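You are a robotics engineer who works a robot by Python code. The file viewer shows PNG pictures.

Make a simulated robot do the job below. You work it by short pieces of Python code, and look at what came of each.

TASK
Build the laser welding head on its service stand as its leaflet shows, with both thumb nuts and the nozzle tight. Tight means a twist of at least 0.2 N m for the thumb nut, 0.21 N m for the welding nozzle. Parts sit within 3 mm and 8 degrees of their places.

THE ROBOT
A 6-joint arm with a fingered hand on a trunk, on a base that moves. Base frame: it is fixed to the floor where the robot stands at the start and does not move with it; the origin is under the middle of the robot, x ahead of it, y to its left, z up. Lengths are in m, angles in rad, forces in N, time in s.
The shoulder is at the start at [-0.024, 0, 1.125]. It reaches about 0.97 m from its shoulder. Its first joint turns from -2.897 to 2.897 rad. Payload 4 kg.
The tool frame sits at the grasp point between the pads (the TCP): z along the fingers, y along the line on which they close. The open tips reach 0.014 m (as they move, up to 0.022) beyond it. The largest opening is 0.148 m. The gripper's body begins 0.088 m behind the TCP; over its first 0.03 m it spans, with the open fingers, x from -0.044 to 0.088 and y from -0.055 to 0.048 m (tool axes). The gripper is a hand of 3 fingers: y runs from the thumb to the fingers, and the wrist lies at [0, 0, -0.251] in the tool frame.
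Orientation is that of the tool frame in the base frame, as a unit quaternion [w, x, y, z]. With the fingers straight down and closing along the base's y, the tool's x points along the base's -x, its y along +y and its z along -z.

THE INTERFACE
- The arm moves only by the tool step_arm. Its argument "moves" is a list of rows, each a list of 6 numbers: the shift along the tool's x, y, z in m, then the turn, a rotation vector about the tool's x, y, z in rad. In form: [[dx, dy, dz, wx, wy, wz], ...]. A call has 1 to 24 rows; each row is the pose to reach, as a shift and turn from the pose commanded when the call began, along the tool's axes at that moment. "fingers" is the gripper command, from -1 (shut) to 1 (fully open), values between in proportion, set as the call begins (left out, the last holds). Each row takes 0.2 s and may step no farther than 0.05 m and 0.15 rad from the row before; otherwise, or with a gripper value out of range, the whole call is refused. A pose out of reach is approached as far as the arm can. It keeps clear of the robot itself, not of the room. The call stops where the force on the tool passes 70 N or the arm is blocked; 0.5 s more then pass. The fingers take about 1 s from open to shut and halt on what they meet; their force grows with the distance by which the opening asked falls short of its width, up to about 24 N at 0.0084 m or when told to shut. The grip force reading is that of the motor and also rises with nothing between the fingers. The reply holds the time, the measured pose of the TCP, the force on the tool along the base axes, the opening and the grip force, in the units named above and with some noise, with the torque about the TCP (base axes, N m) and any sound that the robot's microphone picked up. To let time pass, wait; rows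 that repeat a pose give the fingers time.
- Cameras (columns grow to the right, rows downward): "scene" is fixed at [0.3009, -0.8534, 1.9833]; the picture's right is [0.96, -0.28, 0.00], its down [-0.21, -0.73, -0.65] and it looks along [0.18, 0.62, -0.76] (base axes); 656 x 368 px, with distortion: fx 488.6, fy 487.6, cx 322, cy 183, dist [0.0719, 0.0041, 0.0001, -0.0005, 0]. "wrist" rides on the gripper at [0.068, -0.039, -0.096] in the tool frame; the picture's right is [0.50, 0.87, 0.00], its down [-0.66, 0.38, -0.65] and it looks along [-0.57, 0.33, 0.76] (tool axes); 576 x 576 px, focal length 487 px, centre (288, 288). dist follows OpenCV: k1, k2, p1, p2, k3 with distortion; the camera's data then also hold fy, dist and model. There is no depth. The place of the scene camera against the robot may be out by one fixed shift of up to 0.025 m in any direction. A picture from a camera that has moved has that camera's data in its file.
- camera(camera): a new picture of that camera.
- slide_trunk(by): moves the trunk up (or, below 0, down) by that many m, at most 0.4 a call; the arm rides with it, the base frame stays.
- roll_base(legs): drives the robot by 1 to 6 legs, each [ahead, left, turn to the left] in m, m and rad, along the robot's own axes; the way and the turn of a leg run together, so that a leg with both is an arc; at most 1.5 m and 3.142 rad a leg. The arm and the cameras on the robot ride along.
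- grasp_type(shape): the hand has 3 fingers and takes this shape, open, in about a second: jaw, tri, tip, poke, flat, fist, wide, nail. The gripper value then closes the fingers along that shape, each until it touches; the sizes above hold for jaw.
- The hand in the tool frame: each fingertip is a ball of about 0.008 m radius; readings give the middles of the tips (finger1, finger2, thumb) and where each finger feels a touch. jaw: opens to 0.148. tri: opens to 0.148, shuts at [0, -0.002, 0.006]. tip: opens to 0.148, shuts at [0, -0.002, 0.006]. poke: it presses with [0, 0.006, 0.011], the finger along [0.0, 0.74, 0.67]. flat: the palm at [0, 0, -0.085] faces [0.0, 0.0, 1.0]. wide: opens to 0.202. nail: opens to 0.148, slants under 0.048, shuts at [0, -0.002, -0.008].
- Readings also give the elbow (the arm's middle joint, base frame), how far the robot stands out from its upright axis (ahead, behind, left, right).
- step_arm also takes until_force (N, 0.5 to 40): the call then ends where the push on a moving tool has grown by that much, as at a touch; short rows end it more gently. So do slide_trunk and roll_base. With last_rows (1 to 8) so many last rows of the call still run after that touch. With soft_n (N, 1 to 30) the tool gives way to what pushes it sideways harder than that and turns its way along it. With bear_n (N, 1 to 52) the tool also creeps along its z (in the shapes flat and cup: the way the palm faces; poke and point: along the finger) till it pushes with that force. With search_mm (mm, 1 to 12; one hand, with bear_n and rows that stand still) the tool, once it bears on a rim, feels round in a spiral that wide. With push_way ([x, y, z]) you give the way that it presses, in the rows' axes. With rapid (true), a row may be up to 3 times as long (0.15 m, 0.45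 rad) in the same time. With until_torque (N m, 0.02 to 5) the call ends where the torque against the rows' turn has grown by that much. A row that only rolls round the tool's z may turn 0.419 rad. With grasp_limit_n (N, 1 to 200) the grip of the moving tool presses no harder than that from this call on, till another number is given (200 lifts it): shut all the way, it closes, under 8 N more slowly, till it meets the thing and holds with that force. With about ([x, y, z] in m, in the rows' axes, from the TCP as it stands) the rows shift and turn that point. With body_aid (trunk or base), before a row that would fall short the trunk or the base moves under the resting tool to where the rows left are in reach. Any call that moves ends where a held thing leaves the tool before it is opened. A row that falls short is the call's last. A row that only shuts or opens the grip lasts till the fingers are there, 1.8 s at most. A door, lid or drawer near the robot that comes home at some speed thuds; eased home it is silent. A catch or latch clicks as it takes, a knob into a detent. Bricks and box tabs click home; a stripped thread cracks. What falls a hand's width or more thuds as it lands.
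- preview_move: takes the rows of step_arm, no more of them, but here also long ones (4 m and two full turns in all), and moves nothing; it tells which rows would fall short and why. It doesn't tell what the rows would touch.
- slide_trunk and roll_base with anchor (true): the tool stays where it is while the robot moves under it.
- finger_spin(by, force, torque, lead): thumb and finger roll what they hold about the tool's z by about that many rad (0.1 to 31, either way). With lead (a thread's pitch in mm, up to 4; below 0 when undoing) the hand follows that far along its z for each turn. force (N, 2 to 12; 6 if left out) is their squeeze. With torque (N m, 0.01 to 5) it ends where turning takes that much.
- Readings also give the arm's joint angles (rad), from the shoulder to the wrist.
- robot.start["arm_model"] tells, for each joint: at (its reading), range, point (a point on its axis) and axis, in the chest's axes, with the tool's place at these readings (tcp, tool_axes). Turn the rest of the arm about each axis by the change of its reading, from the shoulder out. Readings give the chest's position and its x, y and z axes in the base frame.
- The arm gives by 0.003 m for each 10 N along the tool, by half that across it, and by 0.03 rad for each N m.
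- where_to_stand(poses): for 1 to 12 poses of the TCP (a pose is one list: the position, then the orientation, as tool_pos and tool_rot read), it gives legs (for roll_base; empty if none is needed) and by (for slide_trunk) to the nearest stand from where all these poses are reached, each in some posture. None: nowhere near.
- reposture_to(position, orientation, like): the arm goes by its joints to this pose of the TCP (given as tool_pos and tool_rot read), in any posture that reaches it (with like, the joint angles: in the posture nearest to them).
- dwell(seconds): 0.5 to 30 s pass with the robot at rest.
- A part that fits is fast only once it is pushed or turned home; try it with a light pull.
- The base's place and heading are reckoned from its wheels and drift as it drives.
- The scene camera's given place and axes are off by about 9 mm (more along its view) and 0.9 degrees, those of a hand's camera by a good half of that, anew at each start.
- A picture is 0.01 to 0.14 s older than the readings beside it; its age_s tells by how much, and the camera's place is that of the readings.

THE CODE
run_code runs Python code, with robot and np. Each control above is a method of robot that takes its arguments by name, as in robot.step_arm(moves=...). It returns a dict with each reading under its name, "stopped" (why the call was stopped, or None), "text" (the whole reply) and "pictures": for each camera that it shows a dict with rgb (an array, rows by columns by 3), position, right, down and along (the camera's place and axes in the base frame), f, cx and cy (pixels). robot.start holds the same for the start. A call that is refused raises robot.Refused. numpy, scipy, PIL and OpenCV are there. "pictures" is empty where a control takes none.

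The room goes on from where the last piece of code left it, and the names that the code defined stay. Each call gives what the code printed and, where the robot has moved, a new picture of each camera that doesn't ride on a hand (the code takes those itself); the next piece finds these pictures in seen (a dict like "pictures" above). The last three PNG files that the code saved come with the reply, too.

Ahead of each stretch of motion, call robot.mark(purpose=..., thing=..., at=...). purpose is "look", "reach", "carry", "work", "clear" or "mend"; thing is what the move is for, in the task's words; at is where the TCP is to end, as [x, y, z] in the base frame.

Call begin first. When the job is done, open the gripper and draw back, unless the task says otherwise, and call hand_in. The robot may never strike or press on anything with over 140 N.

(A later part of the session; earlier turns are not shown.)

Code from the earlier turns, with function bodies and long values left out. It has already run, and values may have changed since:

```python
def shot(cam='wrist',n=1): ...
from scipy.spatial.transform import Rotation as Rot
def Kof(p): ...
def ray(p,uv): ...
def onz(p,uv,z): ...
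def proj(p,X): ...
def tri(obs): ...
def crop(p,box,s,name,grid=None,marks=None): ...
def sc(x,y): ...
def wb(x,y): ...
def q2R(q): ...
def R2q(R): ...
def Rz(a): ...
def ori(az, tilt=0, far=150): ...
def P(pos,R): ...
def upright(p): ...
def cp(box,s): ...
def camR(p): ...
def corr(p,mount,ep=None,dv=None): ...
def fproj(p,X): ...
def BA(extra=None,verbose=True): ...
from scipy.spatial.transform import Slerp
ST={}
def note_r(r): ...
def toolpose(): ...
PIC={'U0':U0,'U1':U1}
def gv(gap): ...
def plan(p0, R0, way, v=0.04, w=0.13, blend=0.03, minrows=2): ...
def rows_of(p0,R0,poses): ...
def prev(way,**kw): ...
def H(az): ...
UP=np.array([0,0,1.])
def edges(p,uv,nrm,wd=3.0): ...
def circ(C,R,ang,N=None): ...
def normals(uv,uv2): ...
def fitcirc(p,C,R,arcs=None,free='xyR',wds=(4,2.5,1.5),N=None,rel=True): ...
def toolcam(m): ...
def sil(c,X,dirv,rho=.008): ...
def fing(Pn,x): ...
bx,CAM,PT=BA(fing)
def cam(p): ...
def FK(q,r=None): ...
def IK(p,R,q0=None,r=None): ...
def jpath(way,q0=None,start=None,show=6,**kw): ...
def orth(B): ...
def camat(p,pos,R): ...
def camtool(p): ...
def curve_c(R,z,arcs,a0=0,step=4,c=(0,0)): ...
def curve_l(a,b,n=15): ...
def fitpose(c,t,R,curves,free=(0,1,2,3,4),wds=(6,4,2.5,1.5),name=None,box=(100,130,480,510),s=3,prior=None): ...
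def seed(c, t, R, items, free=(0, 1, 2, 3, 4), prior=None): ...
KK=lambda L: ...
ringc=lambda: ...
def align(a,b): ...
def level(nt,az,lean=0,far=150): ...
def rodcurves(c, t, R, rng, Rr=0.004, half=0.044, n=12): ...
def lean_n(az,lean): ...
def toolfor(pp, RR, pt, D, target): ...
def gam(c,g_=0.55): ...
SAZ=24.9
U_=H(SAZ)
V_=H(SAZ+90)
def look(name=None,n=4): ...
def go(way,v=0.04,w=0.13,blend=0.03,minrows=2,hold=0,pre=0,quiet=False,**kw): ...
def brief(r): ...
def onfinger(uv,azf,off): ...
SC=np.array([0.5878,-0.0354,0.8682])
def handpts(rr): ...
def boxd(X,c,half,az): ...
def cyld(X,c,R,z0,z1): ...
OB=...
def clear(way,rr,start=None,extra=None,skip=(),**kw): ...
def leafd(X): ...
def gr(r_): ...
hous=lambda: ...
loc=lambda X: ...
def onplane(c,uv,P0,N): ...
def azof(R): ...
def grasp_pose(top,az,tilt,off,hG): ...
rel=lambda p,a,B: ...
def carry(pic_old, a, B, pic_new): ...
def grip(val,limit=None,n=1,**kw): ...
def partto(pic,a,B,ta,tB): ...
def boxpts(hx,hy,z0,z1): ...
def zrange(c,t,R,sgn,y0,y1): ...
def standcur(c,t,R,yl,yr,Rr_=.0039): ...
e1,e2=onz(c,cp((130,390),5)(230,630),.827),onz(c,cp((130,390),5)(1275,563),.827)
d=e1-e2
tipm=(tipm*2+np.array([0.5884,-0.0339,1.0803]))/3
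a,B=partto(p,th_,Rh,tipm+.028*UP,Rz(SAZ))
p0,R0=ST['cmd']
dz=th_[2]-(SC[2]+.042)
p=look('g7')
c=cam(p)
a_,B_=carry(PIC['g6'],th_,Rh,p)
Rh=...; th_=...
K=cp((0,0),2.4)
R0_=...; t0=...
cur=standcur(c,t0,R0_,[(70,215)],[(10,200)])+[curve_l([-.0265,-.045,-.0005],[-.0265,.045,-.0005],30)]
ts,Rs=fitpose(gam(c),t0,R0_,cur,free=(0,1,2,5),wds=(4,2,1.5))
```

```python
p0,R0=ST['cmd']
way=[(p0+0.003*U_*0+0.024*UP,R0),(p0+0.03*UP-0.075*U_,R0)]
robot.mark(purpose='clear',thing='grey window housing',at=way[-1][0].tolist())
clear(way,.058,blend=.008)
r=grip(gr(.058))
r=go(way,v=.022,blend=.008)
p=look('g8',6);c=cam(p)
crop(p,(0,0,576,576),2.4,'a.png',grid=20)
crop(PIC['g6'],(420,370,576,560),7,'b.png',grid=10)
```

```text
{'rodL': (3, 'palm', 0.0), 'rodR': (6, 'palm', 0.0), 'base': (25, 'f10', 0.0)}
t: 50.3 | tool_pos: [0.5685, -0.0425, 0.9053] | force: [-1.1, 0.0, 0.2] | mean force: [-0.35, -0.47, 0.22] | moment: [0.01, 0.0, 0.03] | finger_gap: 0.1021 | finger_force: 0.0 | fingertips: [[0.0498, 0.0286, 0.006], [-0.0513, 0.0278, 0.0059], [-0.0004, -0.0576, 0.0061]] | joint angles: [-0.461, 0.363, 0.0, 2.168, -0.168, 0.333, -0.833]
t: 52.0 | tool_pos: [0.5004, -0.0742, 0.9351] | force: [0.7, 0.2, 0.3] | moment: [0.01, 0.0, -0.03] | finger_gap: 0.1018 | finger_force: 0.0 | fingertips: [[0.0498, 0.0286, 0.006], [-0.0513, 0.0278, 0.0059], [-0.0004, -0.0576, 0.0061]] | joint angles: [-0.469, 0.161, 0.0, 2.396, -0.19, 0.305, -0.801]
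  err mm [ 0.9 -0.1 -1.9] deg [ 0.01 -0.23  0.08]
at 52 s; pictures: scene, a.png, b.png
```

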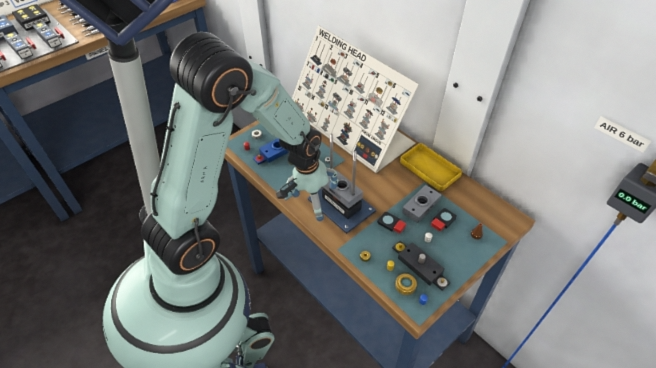

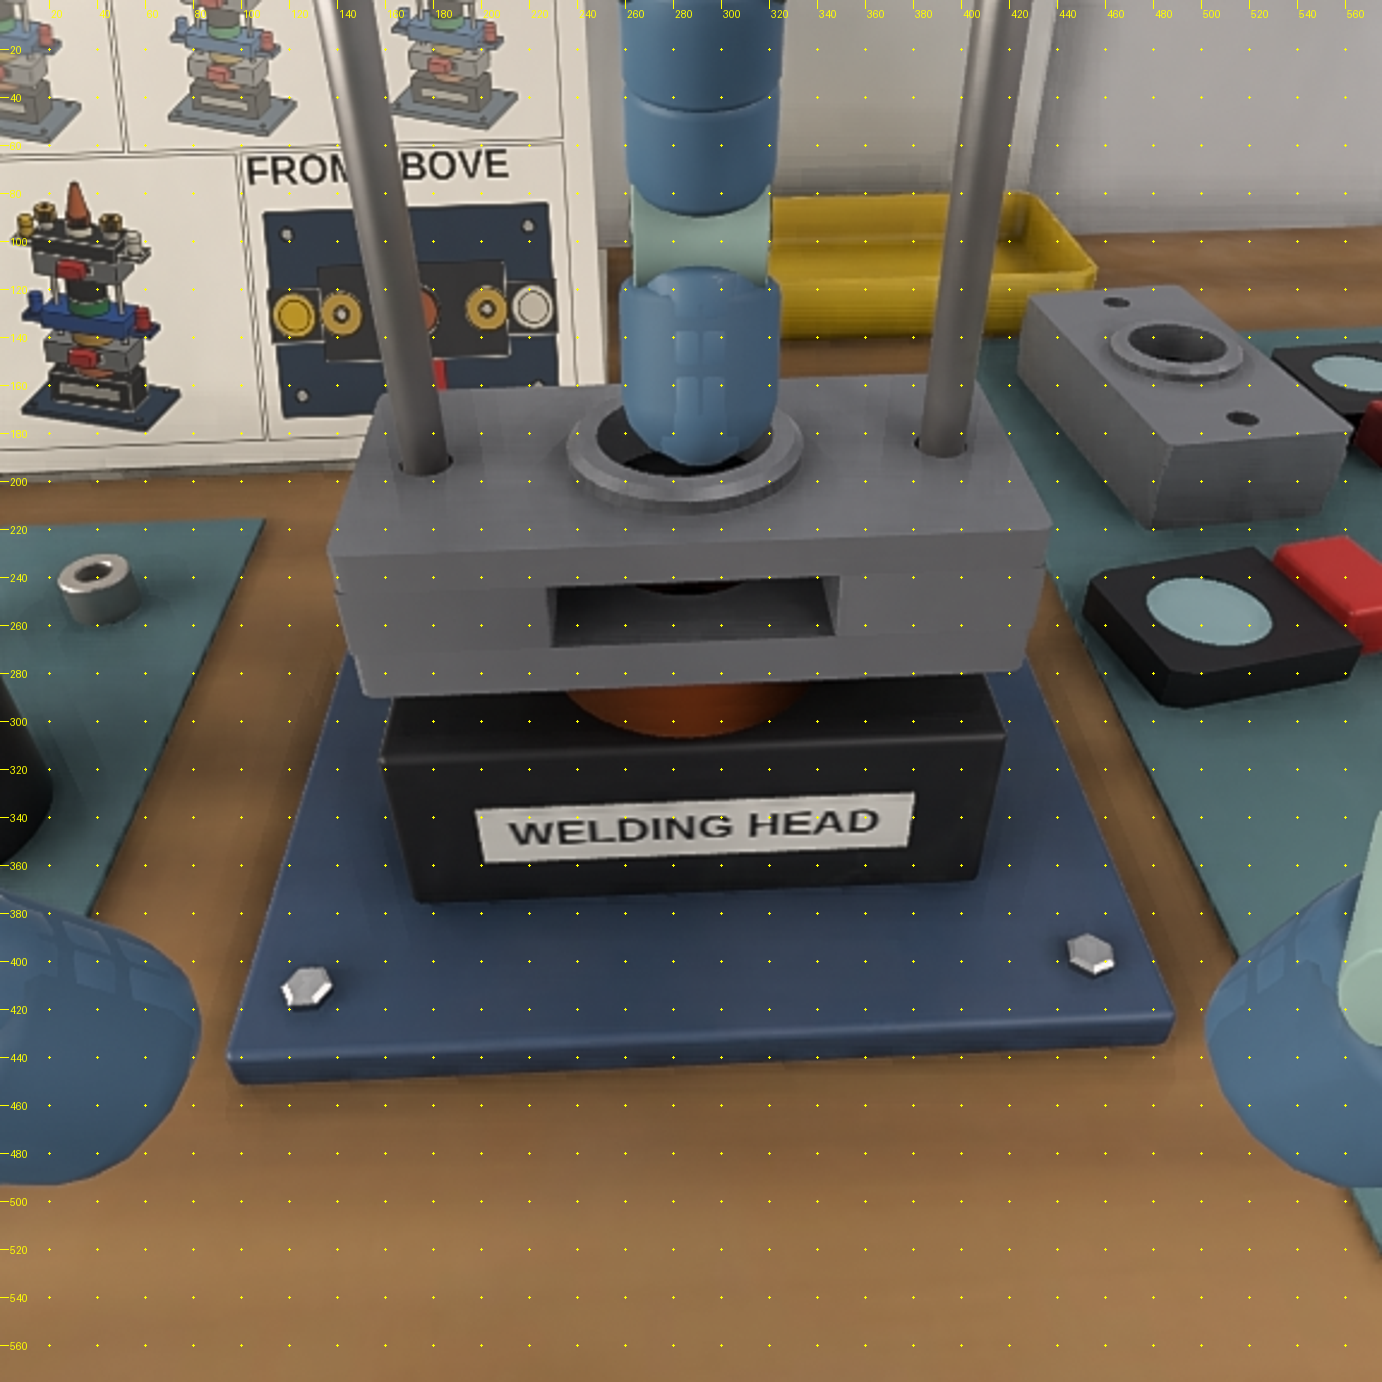

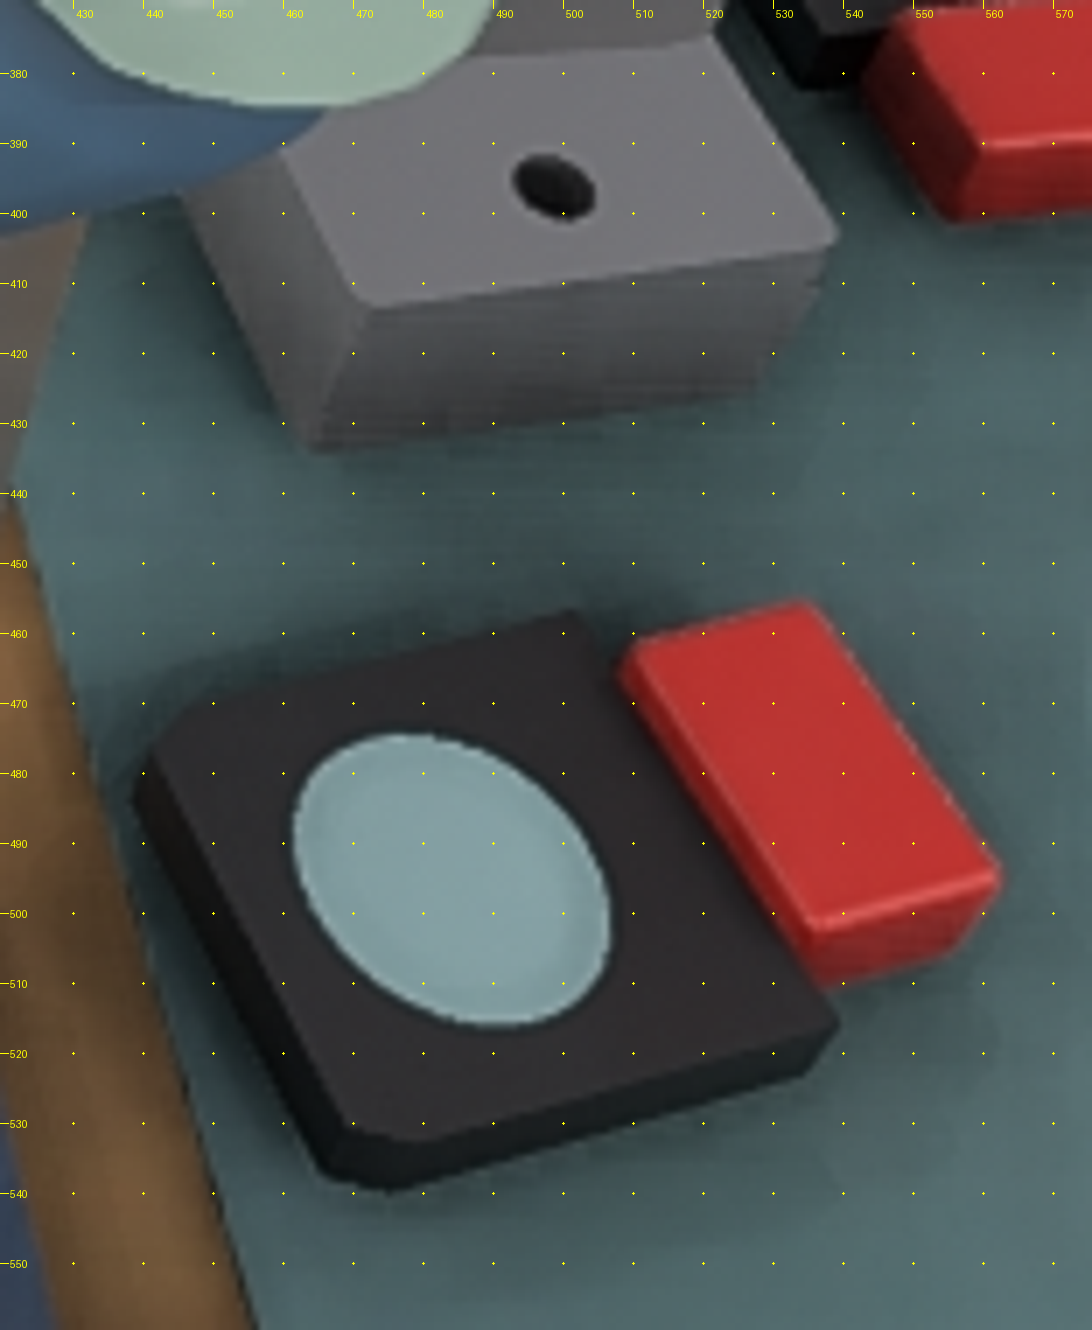

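```python
K=cp((0,0),2.4)
t0,R0_=seed(c,SC+.0425*UP,Rz(SAZ),[('l',[0,.044,0],[0,.044,.2],KK([(424,450),(344,0)])),('l',[0,-.044,0],[0,-.044,.2],KK([(944,440),(1005,0)])),('l',[-.028,.05,0],[-.028,-.05,0],KK([(345,556),(1030,528)])),('l',[.0277,.05,0],[.0277,-.05,0],KK([(500,390),(850,377)]))],free=(0,1,2,5))
cur=rodcurves(c,t0,R0_,{1:[(.005,.065,(1,-1))],-1:[(.005,.06,(1,-1))]},.0039,n=30)+[curve_l([-.028,.05,0],[-.028,-.05,0],30),curve_l([.0277,.033,0],[.0277,.018,0]),curve_l([.0277,-.033,0],[.0277,-.018,0]),curve_c(.02,.0025,[(130,230)])]
th1,Rh1=fitpose(c,t0,R0_,cur,free=(0,1,2,5),wds=(3,2,1.5))
loc=lambda X:(Rh1.T@(X-th1)).round(4)
crop(gam(c,.6),(210,225,370,295),9,'a.png',grid=10)
for q in [(545,588),(840,575),(550,648),(836,635),(690,686)]:print('front',loc(onplane(c,K(*q),th1+Rh1@[-.028,0,0],Rh1[:,0])))
print('base edge',loc(onplane(c,K(690,748),th1+Rh1@[-.0265,0,0],Rh1[:,0])))
# drawer 2 from picture g1
c1=cam(PIC['g1']);K=cp((0,240),9);zt1=.8513-.0285
Cd,Rd_,e,_=fitcirc(c1,onz(c1,K(775,392),zt1+.0098),.014,arcs=[(90,270)],free='xyR',wds=(4,2,1.5));print('glass',Cd,Rd_,e)
b=onz(c1,K(1142,828),zt1);print('shoulder bottom',b)
def vert(c,b,uv):
    zs=np.arange(0,.06,.0001);e=np.linalg.norm(fproj(c,b+np.outer(zs,UP))-uv,axis=1);return zs[np.argmin(e)],e.min()
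hp=vert(c1,b,K(1098,683));print('plate h',hp)
b2=onz(c1,K(910,1135),zt1);print('handle h',vert(c1,b2,K(850,925)))
pts={k:onz(c1,K(*q),zt1+hp[0]) for k,q in {'sR':(1098,683),'sL':(224,740),'cR':(1213,180),'fR':(1180,135),'fL':(535,172),'cL':(455,237)}.items()}
d=pts['cR']-pts['sR']+pts['cL']-pts['sL'];azd=np.degrees(np.arctan2(d[1],d[0]));print(azd);o=(pts['sR']+pts['sL'])/2
for k,v in pts.items():print(k,(Rz(azd).T@(v-o)).round(4))
for q in [(925,642),(335,682),(205,970),(860,925)]:print('handle',(Rz(azd).T@(onz(c1,K(*q),zt1+.0145)-o)).round(4))
print('glass',Rz(azd).T@(Cd-o),'o',o)
DR2=(o.copy(),azd)
for q in [PT['g1h1'],PT['g1h2'],PT['whitecap']]:print(Rz(azd).T@(q-o))
c6=cam(PIC['g6']);K=cp((420,370),7)
pts={k:onz(c6,K(*q),.8218+hp[0]) for k,q in {'sR':(580,608),'sL':(841,1022),'cR':(192,706),'cL':(420,1140)}.items()}
d=pts['cR']-pts['sR']+pts['cL']-pts['sL'];az1=np.degrees(np.arctan2(d[1],d[0]));o1=(pts['sR']+pts['sL'])/2;print(az1,o1);DR1=(o1.copy(),az1)
for q in [(365,308),(840,238)]:print('g1 corner',Rz(az1).T@(onz(c6,K(*q),.85)-o1))
for q in [PT['k1'],PT['whitecap'],SC,SC-.044*V_]:print(Rz(az1).T@(q-o1))
```

```text
seed rms 0.49
fit [ 0.5881 -0.0345  0.9114] rot [ 0.    0.   -0.27] med 0.12 p80 0.26 sd [0.0001 0.0001 0.0001 0.0032]
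front [-0.028   0.0233 -0.0071]
front [-0.028  -0.0227 -0.0068]
front [-0.028   0.0236 -0.0189]
front [-0.028  -0.0229 -0.0186]
front [-0.028   0.001  -0.0282]
base edge [-0.0265  0.0012 -0.0437]
glass [ 0.8581 -0.1699  0.8326] 0.01514154545096917 0.04389834170433529
shoulder bottom [ 0.8435 -0.2044  0.8228]
plate h (np.float64(0.0108), np.float64(0.16307280658951132))
handle h (np.float64(0.0149), np.float64(1.6826873730022158))
29.0770190335444
sR [-0.0001 -0.0225  0.    ]
sL [0.0001 0.0225 0.    ]
cR [ 0.0455 -0.0223  0.    ]
fR [ 0.0506 -0.0196  0.    ]
fL [0.0507 0.0192 0.    ]
cL [0.0443 0.0223 0.    ]
handle [-0.0001 -0.0143  0.0037]
handle [-0.0001  0.0156  0.0037]
handle [-0.0207  0.0159  0.0037]
handle [-0.0209 -0.0151  0.0037]
glass [ 0.0294  0.0006 -0.001 ] o [ 0.8327 -0.1847  0.8336]
[-0.0286  0.0755  0.0154]
[0.0592 0.078  0.0154]
[-0.0668 -0.0069  0.0097]
126.33228391701638 [ 0.7119 -0.156   0.8326]
g1 corner [ 0.0124 -0.0518  0.0174]
g1 corner [-0.0425 -0.047   0.0174]
[-0.0735  0.0626  0.0107]
[-0.0931 -0.0131  0.0107]
[0.1707 0.0286 0.0356]
[0.1276 0.0373 0.0356]
at 52 s; pictures: a.png
```

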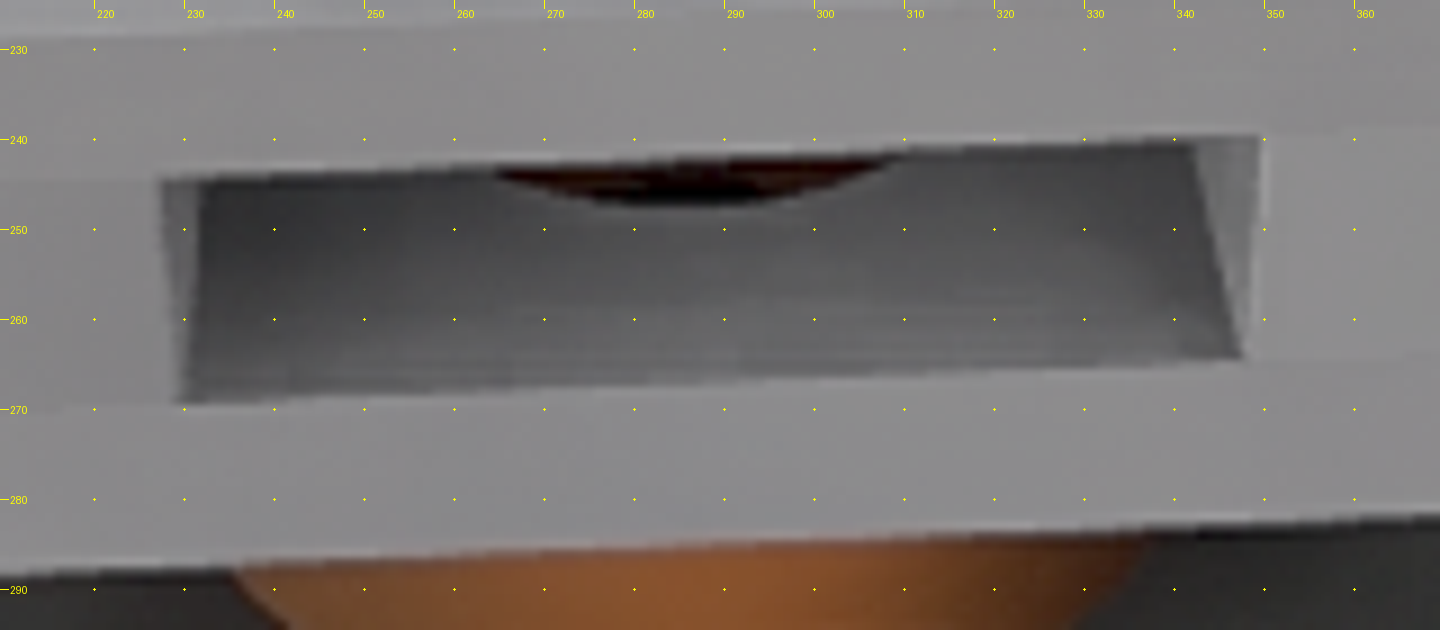

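```python
def handpts(rr):
    rr=np.broadcast_to(rr,3);P_=[];Rd=[];lab=[]
    for az,r_,nm in zip((30,150,270),rr,('f1','f2','th')):
        dip=[r_+.0195-.33*(r_-.009),-.0125] if nm!='th' else [r_+.0138-.31*(r_-.009),-.016]
        k=np.array([[r_,.006],dip,[.044+(r_-.01)*.36,-.041],[.03,-.095]])
        for i in range(3):
            for t in np.linspace(0,1,5):
                for o in(-.0025,.0025):
                    q=k[i]+(k[i+1]-k[i])*t;P_.append(H(az)*q[0]+UP*q[1]+o*H(az+90));Rd.append(.008+.001*min(2,i+t));lab.append(nm+str(i))
    for z in np.linspace(-.088,-.136,6):
        for x in np.linspace(-.044,.044,23):
            for y in(-.048,.048):P_.append([x,y,z]);Rd.append(0);lab.append('palm')
        for y in np.linspace(-.048,.048,25):
            for x in(-.044,.044):P_.append([x,y,z]);Rd.append(0);lab.append('palm')
    for x in np.linspace(-.04,.04,11):
        for y in np.linspace(-.044,.044,12):P_.append([x,y,-.088]);Rd.append(0);lab.append('palm')
    for t in np.linspace(0,1,5):P_.append(np.array([.035,-.02,-.125])*(1-t)+t*np.array([.074,-.043,-.104]));Rd.append(.016);lab.append('cam')
    for z in np.linspace(-.15,-.25,8):P_.append([0,0,z]);Rd.append(.037 if z>-.19 else .05);lab.append('wrist')
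    return np.array(P_,float),np.array(Rd),lab
def obox(c_,half,az): 
    c_=np.array(c_,float);half=np.array(half,float);return lambda X:boxd(X,c_,half,az)
def ocyl(c_,R,z0,z1):
    c_=np.array(c_,float);return lambda X:cyld(X,c_,R,z0,z1)
ZT=.8215
xy=lambda P_,z:np.array([P_[0],P_[1],z])
OB['h1']=obox(SC+.029*UP,[.028,.0556,.0142],SAZ)
OB['g1']=obox(xy((PT['g1h1']+PT['g1h2'])/2,ZT+.014),[.0556,.028,.0142],30.8)
OB['kb']=obox(xy((PT['k1']+PT['k2'])/2,ZT+.011),[.028,.0556,.0115],24.8)
for n,R,h in [('whitecap',.0095,.022),('ycap',.0095,.022),('bcap',.0095,.022),('redcap',.0095,.022),('nut1',.013,.014),('nut2',.013,.014),('stud',.007,.042),('gold',.026,.022),('green',.026,.022),('black',.026,.037),('white',.016,.012),('sp1',.009,.012),('sp2',.009,.012),('noz',.014,.05)]:OB[n]=ocyl(PT[n],R,ZT,ZT+h)
OB['blue']=obox(xy(PT['blueC'],ZT+.011),[.0556,.028,.0115],19.7)
def clear(way,rr,start=None,extra=None,skip=(),lim=.03,**kw):
    p0,R0=start or ST['cmd'];ps=[(p0,R0)]+plan(p0,R0,way,**kw) if way else [(p0,R0)];P_,Rd,lab=handpts(rr);best={}
    if extra is not None:P_=np.vstack([P_,extra]);Rd=np.concatenate([Rd,np.zeros(len(extra))]);lab=lab+['part']*len(extra)
    dense=[ps[0]]
    for (a0,B0),(a1,B1) in zip(ps[:-1],ps[1:]):
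        sl=Slerp([0,1],Rot.from_matrix([B0,B1]))
        dense+=[(a0+(a1-a0)*t,sl(t).as_matrix()) for t in(.25,.5,.75,1)]
    for i,(a,B) in enumerate(dense):
        X=a+P_@B.T
        for k,f in OB.items():
            if k in skip:continue
            d=f(X)-Rd;j=np.argmin(d)
            if k not in best or d[j]<best[k][0]:best[k]=(d[j],lab[j],i/4)
    print('clear',{k:(round(v[0]*1000),v[1],v[2]) for k,v in best.items() if v[0]<lim})
o1,az1=DR1;Rd1=ori(az1,0,90);td=xy(o1-0.0046*H(az1),ZT+.0085+.006)
clear(None,.039,start=(td,Rd1))
p0,R0=ST['cmd']
way=[(np.array([0.56,-0.19,0.93]),ori(az1-25,4,90)),(td+0.045*UP,Rd1)]
clear(way,.05,blend=.05);jpath(way,blend=.05)
robot.mark(purpose='reach',thing='window drawer',at=td.tolist())
r=go(way,blend=.05,fingers=gr(.039))
p=look('d1',6);c=cam(p)
crop(p,(0,0,576,576),2.5,'a.png',grid=20)
```

```text
clear {'g1': (1, 'f20', 0.0), 'kb': (28, 'th0', 0.0), 'whitecap': (28, 'th1', 0.0)}
clear {'rodR': (26, 'f21', 2.25), 'h1': (17, 'f20', 2.75), 'g1': (19, 'f20', 10.0)}
rows 10 bad 0 min|j5| 0.3 max step [0.11 0.08 0.   0.12 0.12 0.07 0.27] end [-0.14  0.65  0.    1.62 -0.03  0.74 -2.05]
t: 54.4 | tool_pos: [0.7143, -0.1595, 0.8811] | force: [0.5, -0.2, 0.6] | moment: [-0.01, 0.02, -0.03] | finger_gap: 0.0615 | finger_force: 0.0 | fingertips: [[0.0327, 0.0205, 0.0063], [-0.0328, 0.0189, 0.0065], [-0.0002, -0.039, 0.0061]] | joint angles: [-0.145, 0.66, 0.0, 1.614, -0.033, 0.744, -2.044]
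  err mm [-0.2  0.  -0.7] deg [-0.39  0.45  0.29]
at 54 s; pictures: scene, a.png
```

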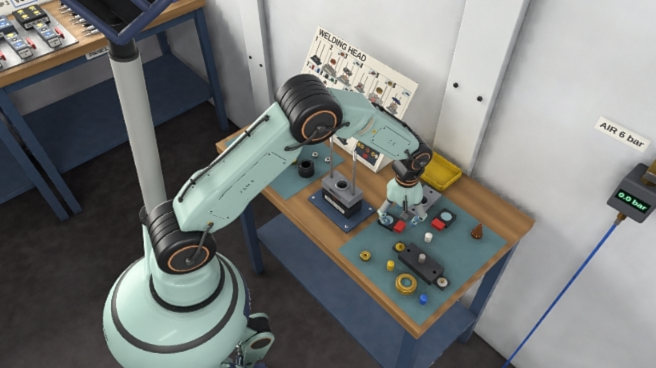

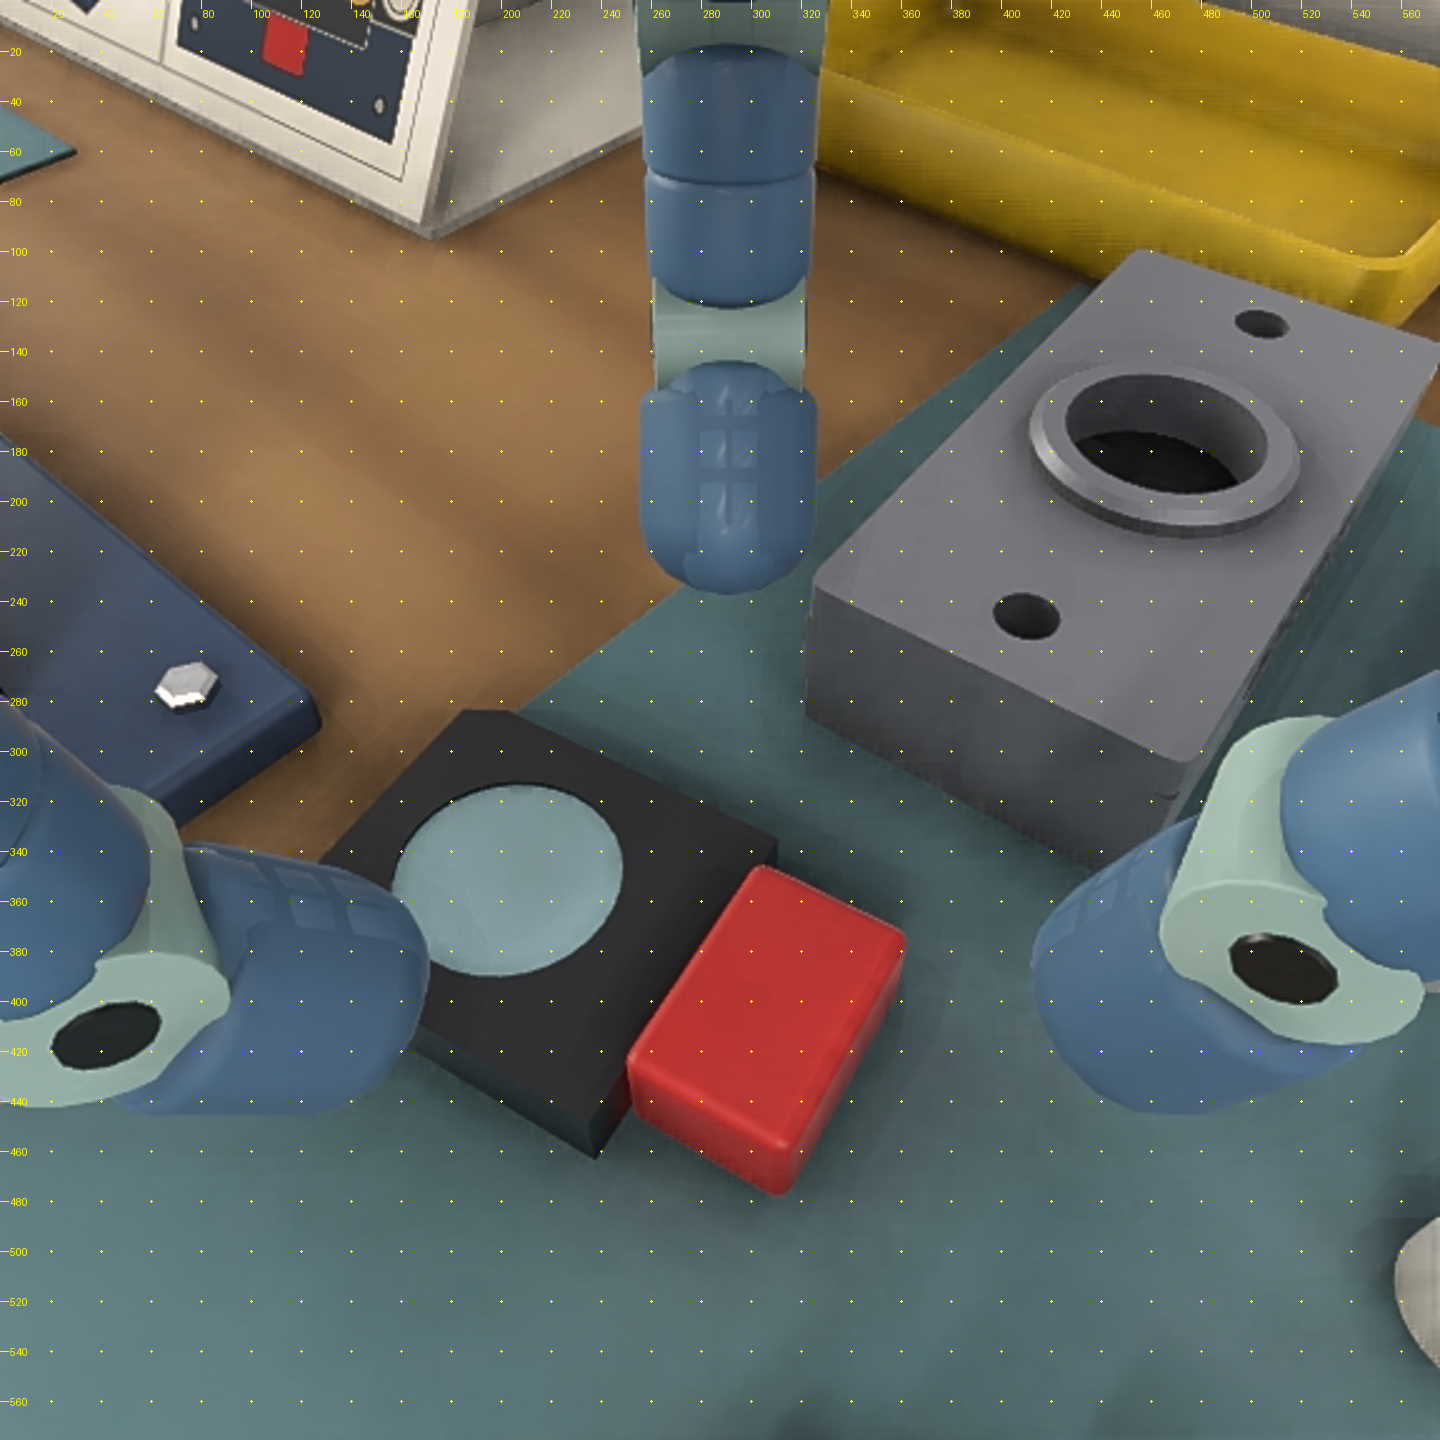

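```python
K=cp((0,0),2.5)
t0,R0_=seed(c,np.array([*PT['g1c'][:2],.85]),Rz(120.8),[('p',[0,.044,0],K(1027,616)),('p',[0,-.044,0],K(1261,324)),(.0148,.004,KK([(1066,420),(1268,446),(1150,374),(1190,493)]))],free=(0,1,2,5))
tg1,Rg1=fitpose(c,t0,R0_,hous(),free=(0,1,2,5),wds=(2.5,1.5,1.2));print(azof(Rg1))
zm=tg1[2]-.0282;print('mat',zm)
crop(gam(c,.6),(110,270,380,490),5.5,'b.png',grid=10)
zt_=zm+.0108
pts={k:onz(c,K(*q),zt_) for k,q in {'sR':(778,838),'sL':(593,1122),'cR':(512,711),'fR':(463,710),'f2':(322,857),'l2':(425,1020)}.items()}
d=pts['cR']-pts['sR'];azd=np.degrees(np.arctan2(d[1],d[0]));d=pts['sL']-pts['sR'];print(azd,np.degrees(np.arctan2(d[1],d[0]))-90);o=(pts['sR']+pts['sL'])/2
for k,v in pts.items():print(k,(Rz(azd).T@(v-o)).round(4))
Cd,Rd_,e,_=fitcirc(c,onz(c,K(507,880),zt_-.001),.015,arcs=[(-180,-60),(130,180)],free='xyR',wds=(4,2,1.5));print('glass',Rz(azd).T@(Cd-o),Rd_,e)
print('plate h',vert(c,onz(c,K(596,1160),zm),K(593,1122)))
print('g1 corner',Rz(azd).T@(tg1+Rg1@[.028,.0556,0]-o))
```

```text
seed rms 0.2
fit [ 0.809  -0.1095  0.8492] rot [ 0.   0.  -0.1] med 0.09 p80 0.19 sd [0.0001 0.0001 0.0001 0.0012]
120.48213347201548
mat 0.8209840143086706
126.27439982763597 -232.92570035100806
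sR [ 0.0003 -0.0224  0.    ]
sL [-0.0003  0.0224  0.    ]
cR [ 0.0446 -0.0224  0.    ]
fR [ 0.0509 -0.0189  0.    ]
f2 [0.051  0.0109 0.    ]
l2 [0.0242 0.0222 0.    ]
glass [ 0.0286  0.     -0.001 ] 0.015039299039860158 0.10171820920634152
plate h (np.float64(0.0114), np.float64(2.1640743701763583))
g1 corner [ 0.0124 -0.0519  0.0174]
at 54 s; pictures: b.png
```

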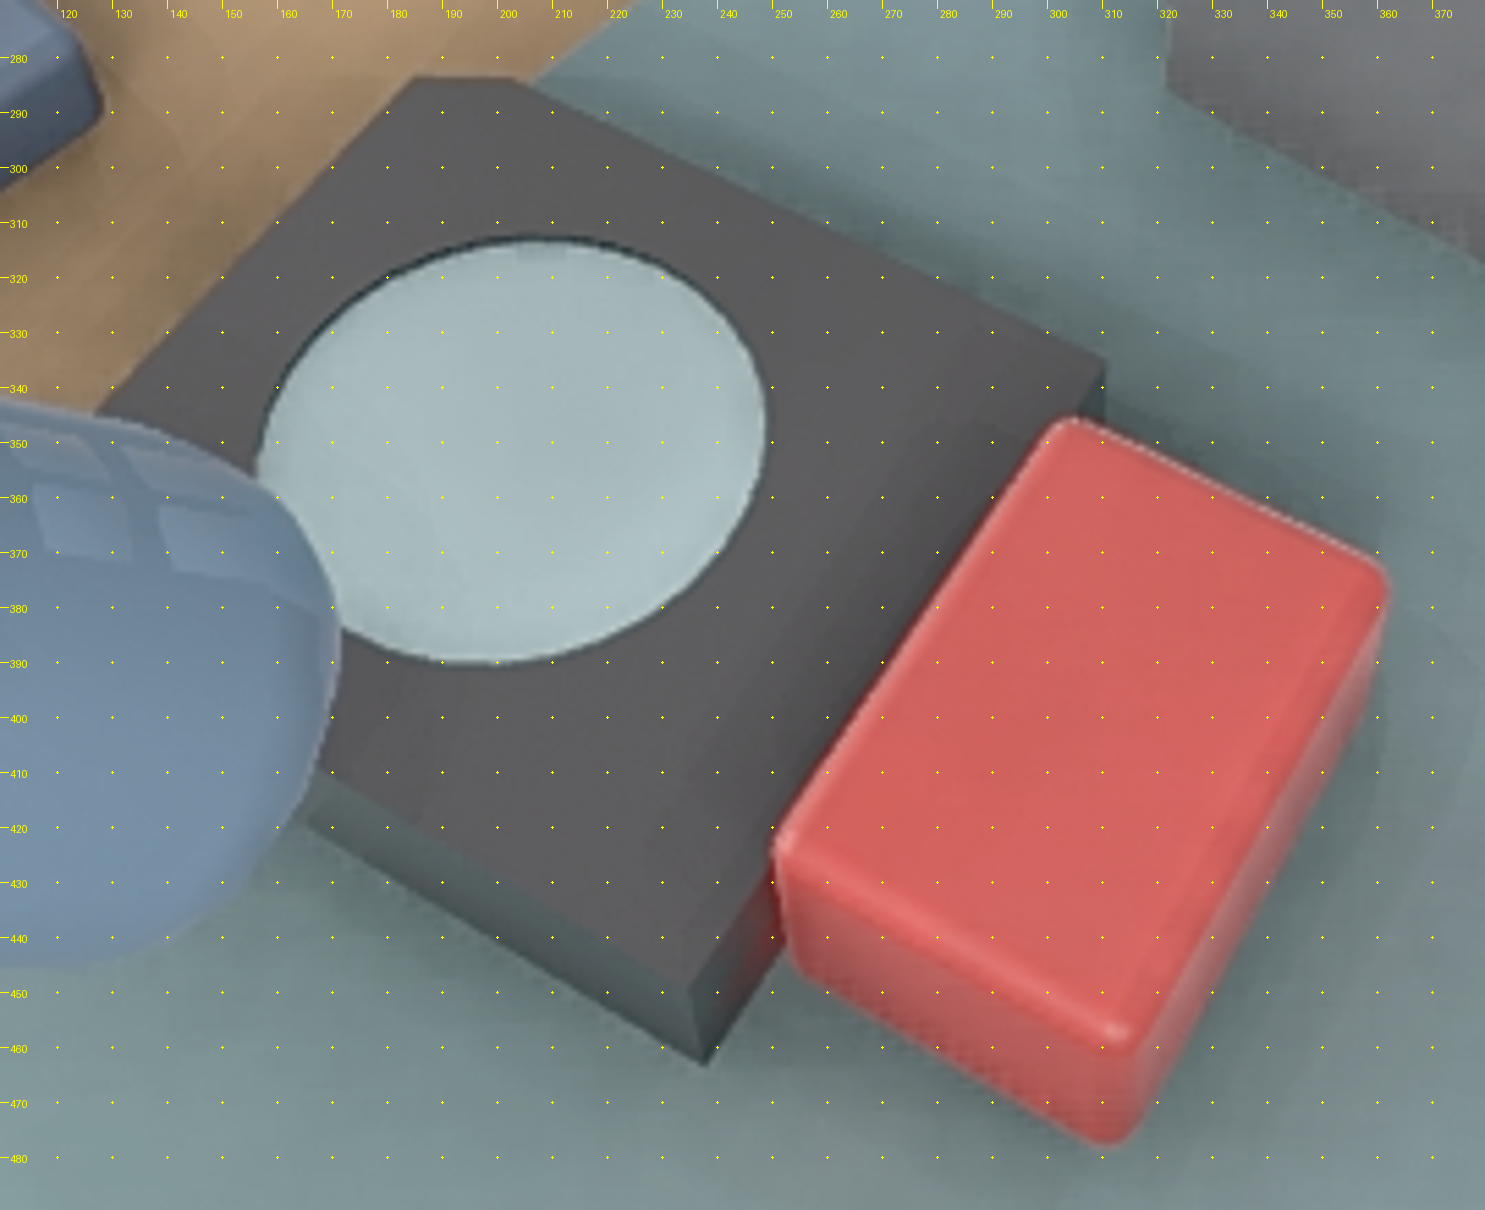

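```python
DL={'right':([.003,-.0225,0],[.042,-.0225,0]),'nose':([.051,-.017,0],[.051,.008,0]),'left':([.002,.0225,0],[.021,.0225,0]),'leftb':([.002,.0225,-.0108],[.025,.0225,-.0108]),'shb':([0,.017,-.0108],[0,.022,-.0108]),
 'hback':([0,-.012,.0045],[0,.012,.0045]),'hright':([-.003,-.015,.0045],[-.018,-.015,.0045]),'hleftb':([-.003,.015,-.0105],[-.018,.015,-.0105]),'hendb':([-.02,-.01,-.0105],[-.02,.011,-.0105])}
def dcur(keys,glass=((-180,-20),(120,180))):
    out=[curve_l(*DL[k],n=20) for k in keys]
    for a0,a1 in glass:
        for b0,b1,z in[(-140,30,-.001),(50,200,0),(-180,-160,0)]:
            if min(a1,b1)>max(a0,b0):out.append(curve_c(.015,z,[(max(a0,b0),min(a1,b1))],c=(.0285,0)))
    return out
g=gam(c,.6)
tdw,Rdw=fitpose(g,o,Rz(126.4),dcur(['right','nose','left','shb']),free=(0,1,5),wds=(2.5,1.5,1.2));print(azof(Rdw))
for k in DL:
    A_,B_=curve_l(*DL[k],n=20);uv=fproj(c,tdw+A_@Rdw.T);n_=normals(uv,fproj(c,tdw+B_@Rdw.T));e,w=edges(g,uv,n_,3.5)
    d=np.array(DL[k][1])-DL[k][0];ax=np.array([1.,0,0]) if abs(d[0])<abs(d[1]) else np.array([0,1.,0])
    if k=='leftb':ax=UP
    sens=((fproj(c,tdw+(A_+.001*ax)@Rdw.T)-uv)*n_).sum(1);off=np.median(((e-uv)*n_).sum(1)/sens)*.001
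    print(k,round(off*1000,2))
    if k[0]=='h' or k=='leftb':DL[k]=(np.array(DL[k][0])+off*ax,np.array(DL[k][1])+off*ax)
az1=azof(Rdw);Rd1=ori(az1,0,90);td=xy(tdw-0.0046*H(az1)+0.0003*H(az1+90),zm+.0085+.006)
r=go([(td+.02*UP,Rd1)],v=.015,quiet=True)
r=go([(td-.003*UP,Rd1)],v=.006,until_force=2.5)
p=look('d2');c=cam(p)
tdw,Rdw=fitpose(gam(c,.6),tdw,Rdw,dcur(['right','nose','hback','hright','hendb']),free=(0,1,2,5),wds=(7,4,2.5,1.5),name='a.png',box=(0,100,576,520),s=2.4)
print(rel(p,tdw,Rdw)[0])
```

```text
fit [ 0.7121 -0.1549  0.8318] rot [ 0.    0.   -0.72] med 0.1 p80 0.34 sd [0.0001 0.0001 0.0036]
125.68008282892164
right -0.11
nose 0.3
left 0.05
leftb -0.64
shb 0.02
hback -0.28
hright -1.05
hleftb 0.37
hendb 0.26
  err mm [-0.6  0.7 -0.3] deg [ 0.27 -0.16 -0.36]
t: 57.0 | tool_pos: [0.7129, -0.1588, 0.8381] | force: [-0.1, 0.3, 0.6] | moment: [-0.05, 0.03, 0.03] | finger_gap: 0.0614 | finger_force: 0.0 | fingertips: [[0.0345, 0.0198, 0.0055], [-0.0328, 0.0189, 0.0065], [-0.0002, -0.039, 0.0061]] | touch: [[0.0351, 0.0168, 0.0143], -, -] | joint angles: [-0.143, 0.733, 0.0, 1.623, -0.023, 0.651, -2.032] | stopped in row 6: the force on the tool changed by as much as was asked; the commanded pose now lies on the row's line, as far along as the tool got
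  err mm [-1.2  0.8  5.1] deg [ 0.25 -0.12 -0.2 ]
fit [ 0.7116 -0.1545  0.8333] rot [ 0.    0.   -0.29] med 0.11 p80 0.28 sd [0.0001 0.0002 0.0002 0.0021]
[-0.0002  0.0036  0.0044]
at 57 s; pictures: scene, a.png
```

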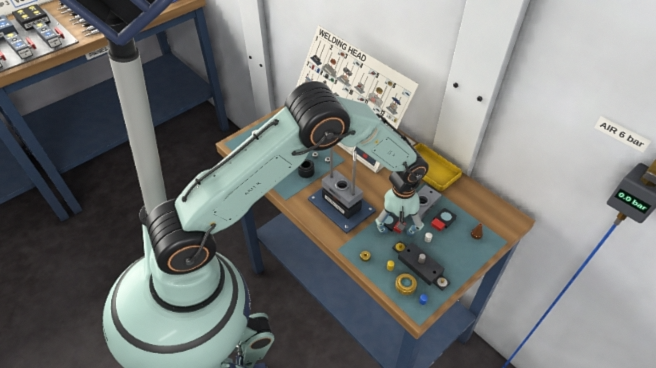

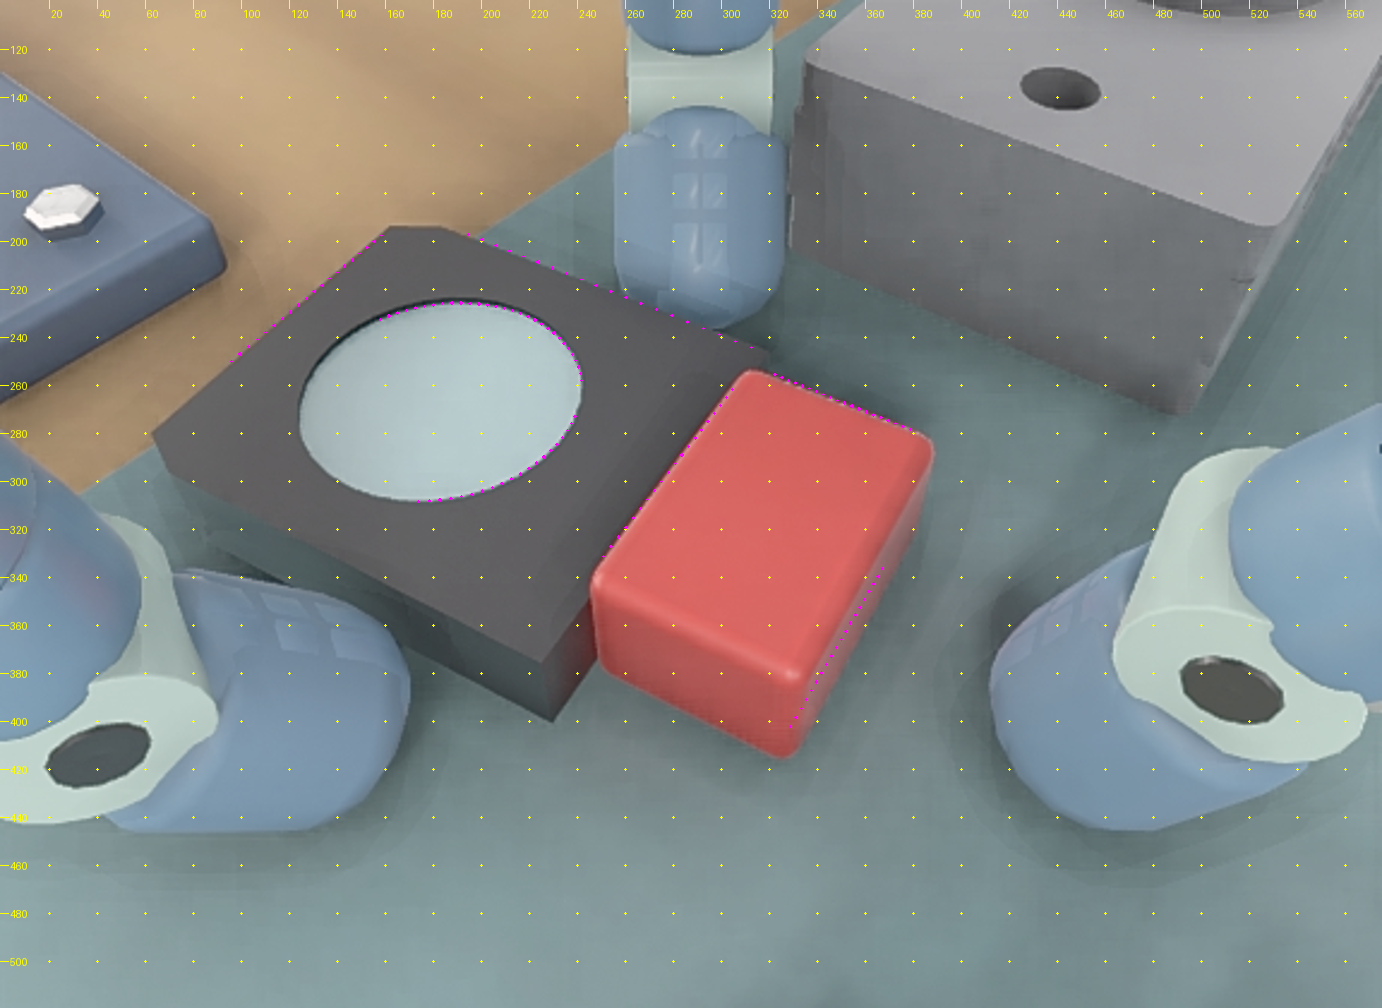

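```python
p0,R0=ST['cmd']
r=go([(p0-.0005*UP,R0)],minrows=2,hold=5,fingers=-1,grasp_limit_n=6)
p=look('d3');c=cam(p)
DL['hendb']=(np.array([-.0215,-.01,-.0100]),np.array([-.0215,.011,-.0100]))
tdw,Rdw=fitpose(gam(c,.6),tdw,Rdw,dcur(['right','nose','hback','hright','left'],((-180,180),)),free=(0,1,2,3,4,5),wds=(7,4,2.5,1.5),name='a.png',box=(0,100,576,520),s=2.4)
print(rel(p,tdw,Rdw)[0],Rdw[:,2],azof(Rdw))
```

```text
t: 59.4 | tool_pos: [0.7131, -0.1588, 0.8378] | force: [0.4, -0.1, 0.4] | mean force: [0.38, 0.11, -0.21] | moment: [0.0, 0.03, -0.02] | finger_gap: 0.0419 | finger_force: 5.9 | fingertips: [[0.0279, 0.016, 0.006], [-0.0281, 0.0142, 0.0053], [-0.0004, -0.0244, 0.0051]] | touch: [[0.0233, 0.0158, 0.0063], [-0.0232, 0.0156, 0.0046], [-0.0001, -0.0175, 0.0056]] | joint angles: [-0.143, 0.733, 0.0, 1.625, -0.023, 0.649, -2.032]
  err mm [-0.3 -0.4  0. ] deg [ 0.01 -0.05 -0.  ]
fit [ 0.7112 -0.1537  0.8327] rot [-0.75 -0.31 -0.32] med 0.1 p80 0.26 sd [0.0001 0.0003 0.0003 0.0035 0.0027 0.0036]
[-0.0002  0.0045  0.0048] [-0.0077 -0.0119  0.9999] 125.06288858589296
at 59 s; pictures: scene, a.png
```

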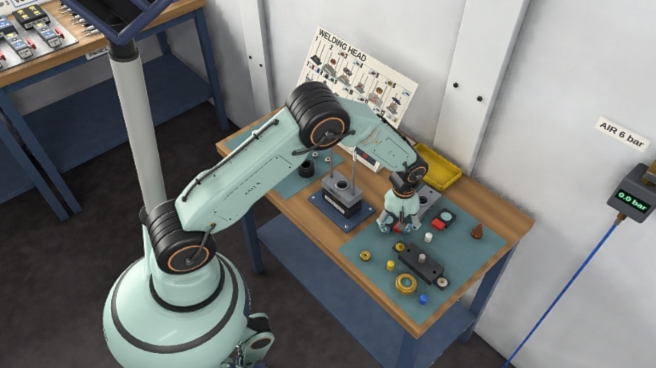

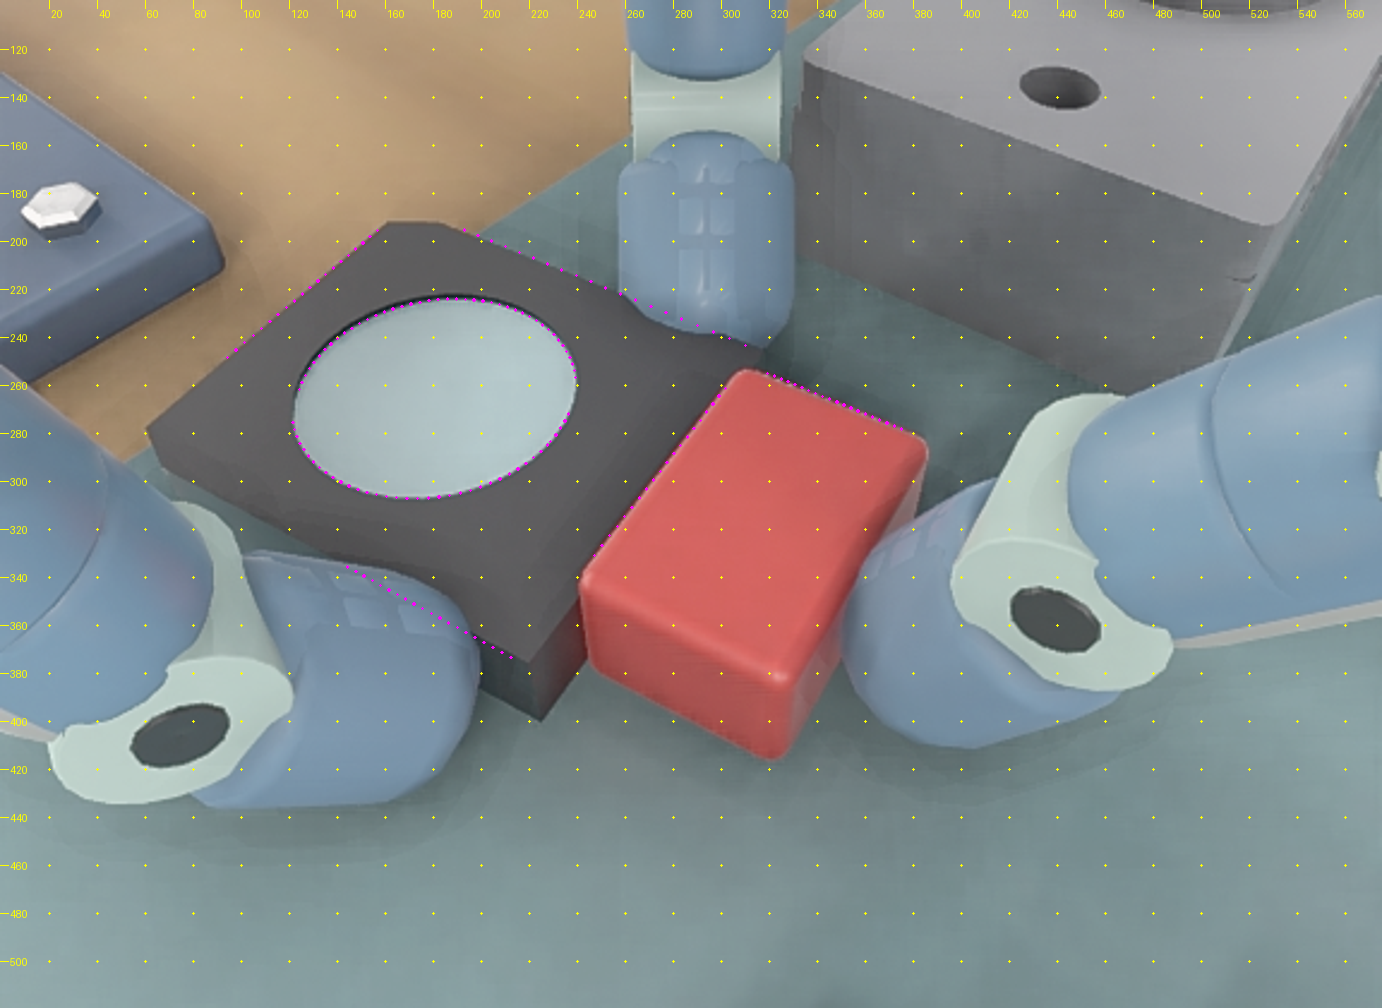

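```python
DL['right']=([.018,-.0225,0],[.043,-.0225,0]);DL['left']=([.028,.0225,0],[.043,.0225,0]);DL['nose']=([.051,-.017,0],[.051,.017,0]);DL['hright']=(DL['hright'][0],DL['hright'][1])
DK=['right','nose','hback','hright','left','hleftb','shb']
robot.mark(purpose='carry',thing='window drawer',at=[0.532,-0.061,0.909])
p0,R0=ST['cmd']
r=go([(p0+.02*UP,R0)],v=.008)
p=look('d4');c=cam(p)
a_,B_=carry(PIC['d3'],tdw,Rdw,p)
tdw,Rdw=fitpose(gam(c,.6),a_,B_,dcur(DK,((-180,180),)),free=(0,1,2,3,4,5),wds=(7,4,2.5,1.5),name='a.png',box=(0,100,576,520),s=2.4)
print(rel(p,tdw,Rdw)[0],Rdw[:,2],azof(Rdw))
```

```text
t: 60.5 | tool_pos: [0.713, -0.1587, 0.8572] | force: [0.2, -0.6, 0.1] | moment: [-0.01, 0.01, -0.04] | finger_gap: 0.0419 | finger_force: 5.9 | fingertips: [[0.0292, 0.0166, 0.0064], [-0.0281, 0.0142, 0.0053], [-0.0004, -0.0244, 0.0051]] | touch: [[0.0236, 0.0158, 0.0052], [-0.0218, 0.0149, 0.005], [-0.0007, -0.017, 0.0058]] | joint angles: [-0.145, 0.698, 0.0, 1.625, -0.023, 0.682, -2.03]
  err mm [ 0.3 -0.2 -1. ] deg [ 0.04  0.09 -0.08]
fit [ 0.7116 -0.1537  0.8514] rot [-0.22  0.38  0.22] med 0.13 p80 0.25 sd [0.0001 0.0001 0.0002 0.0029 0.0018 0.0019]
[-0.0003  0.0048  0.005 ] [-0.0132 -0.0095  0.9999] 125.19145127410411
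at 61 s; pictures: scene, a.png
```

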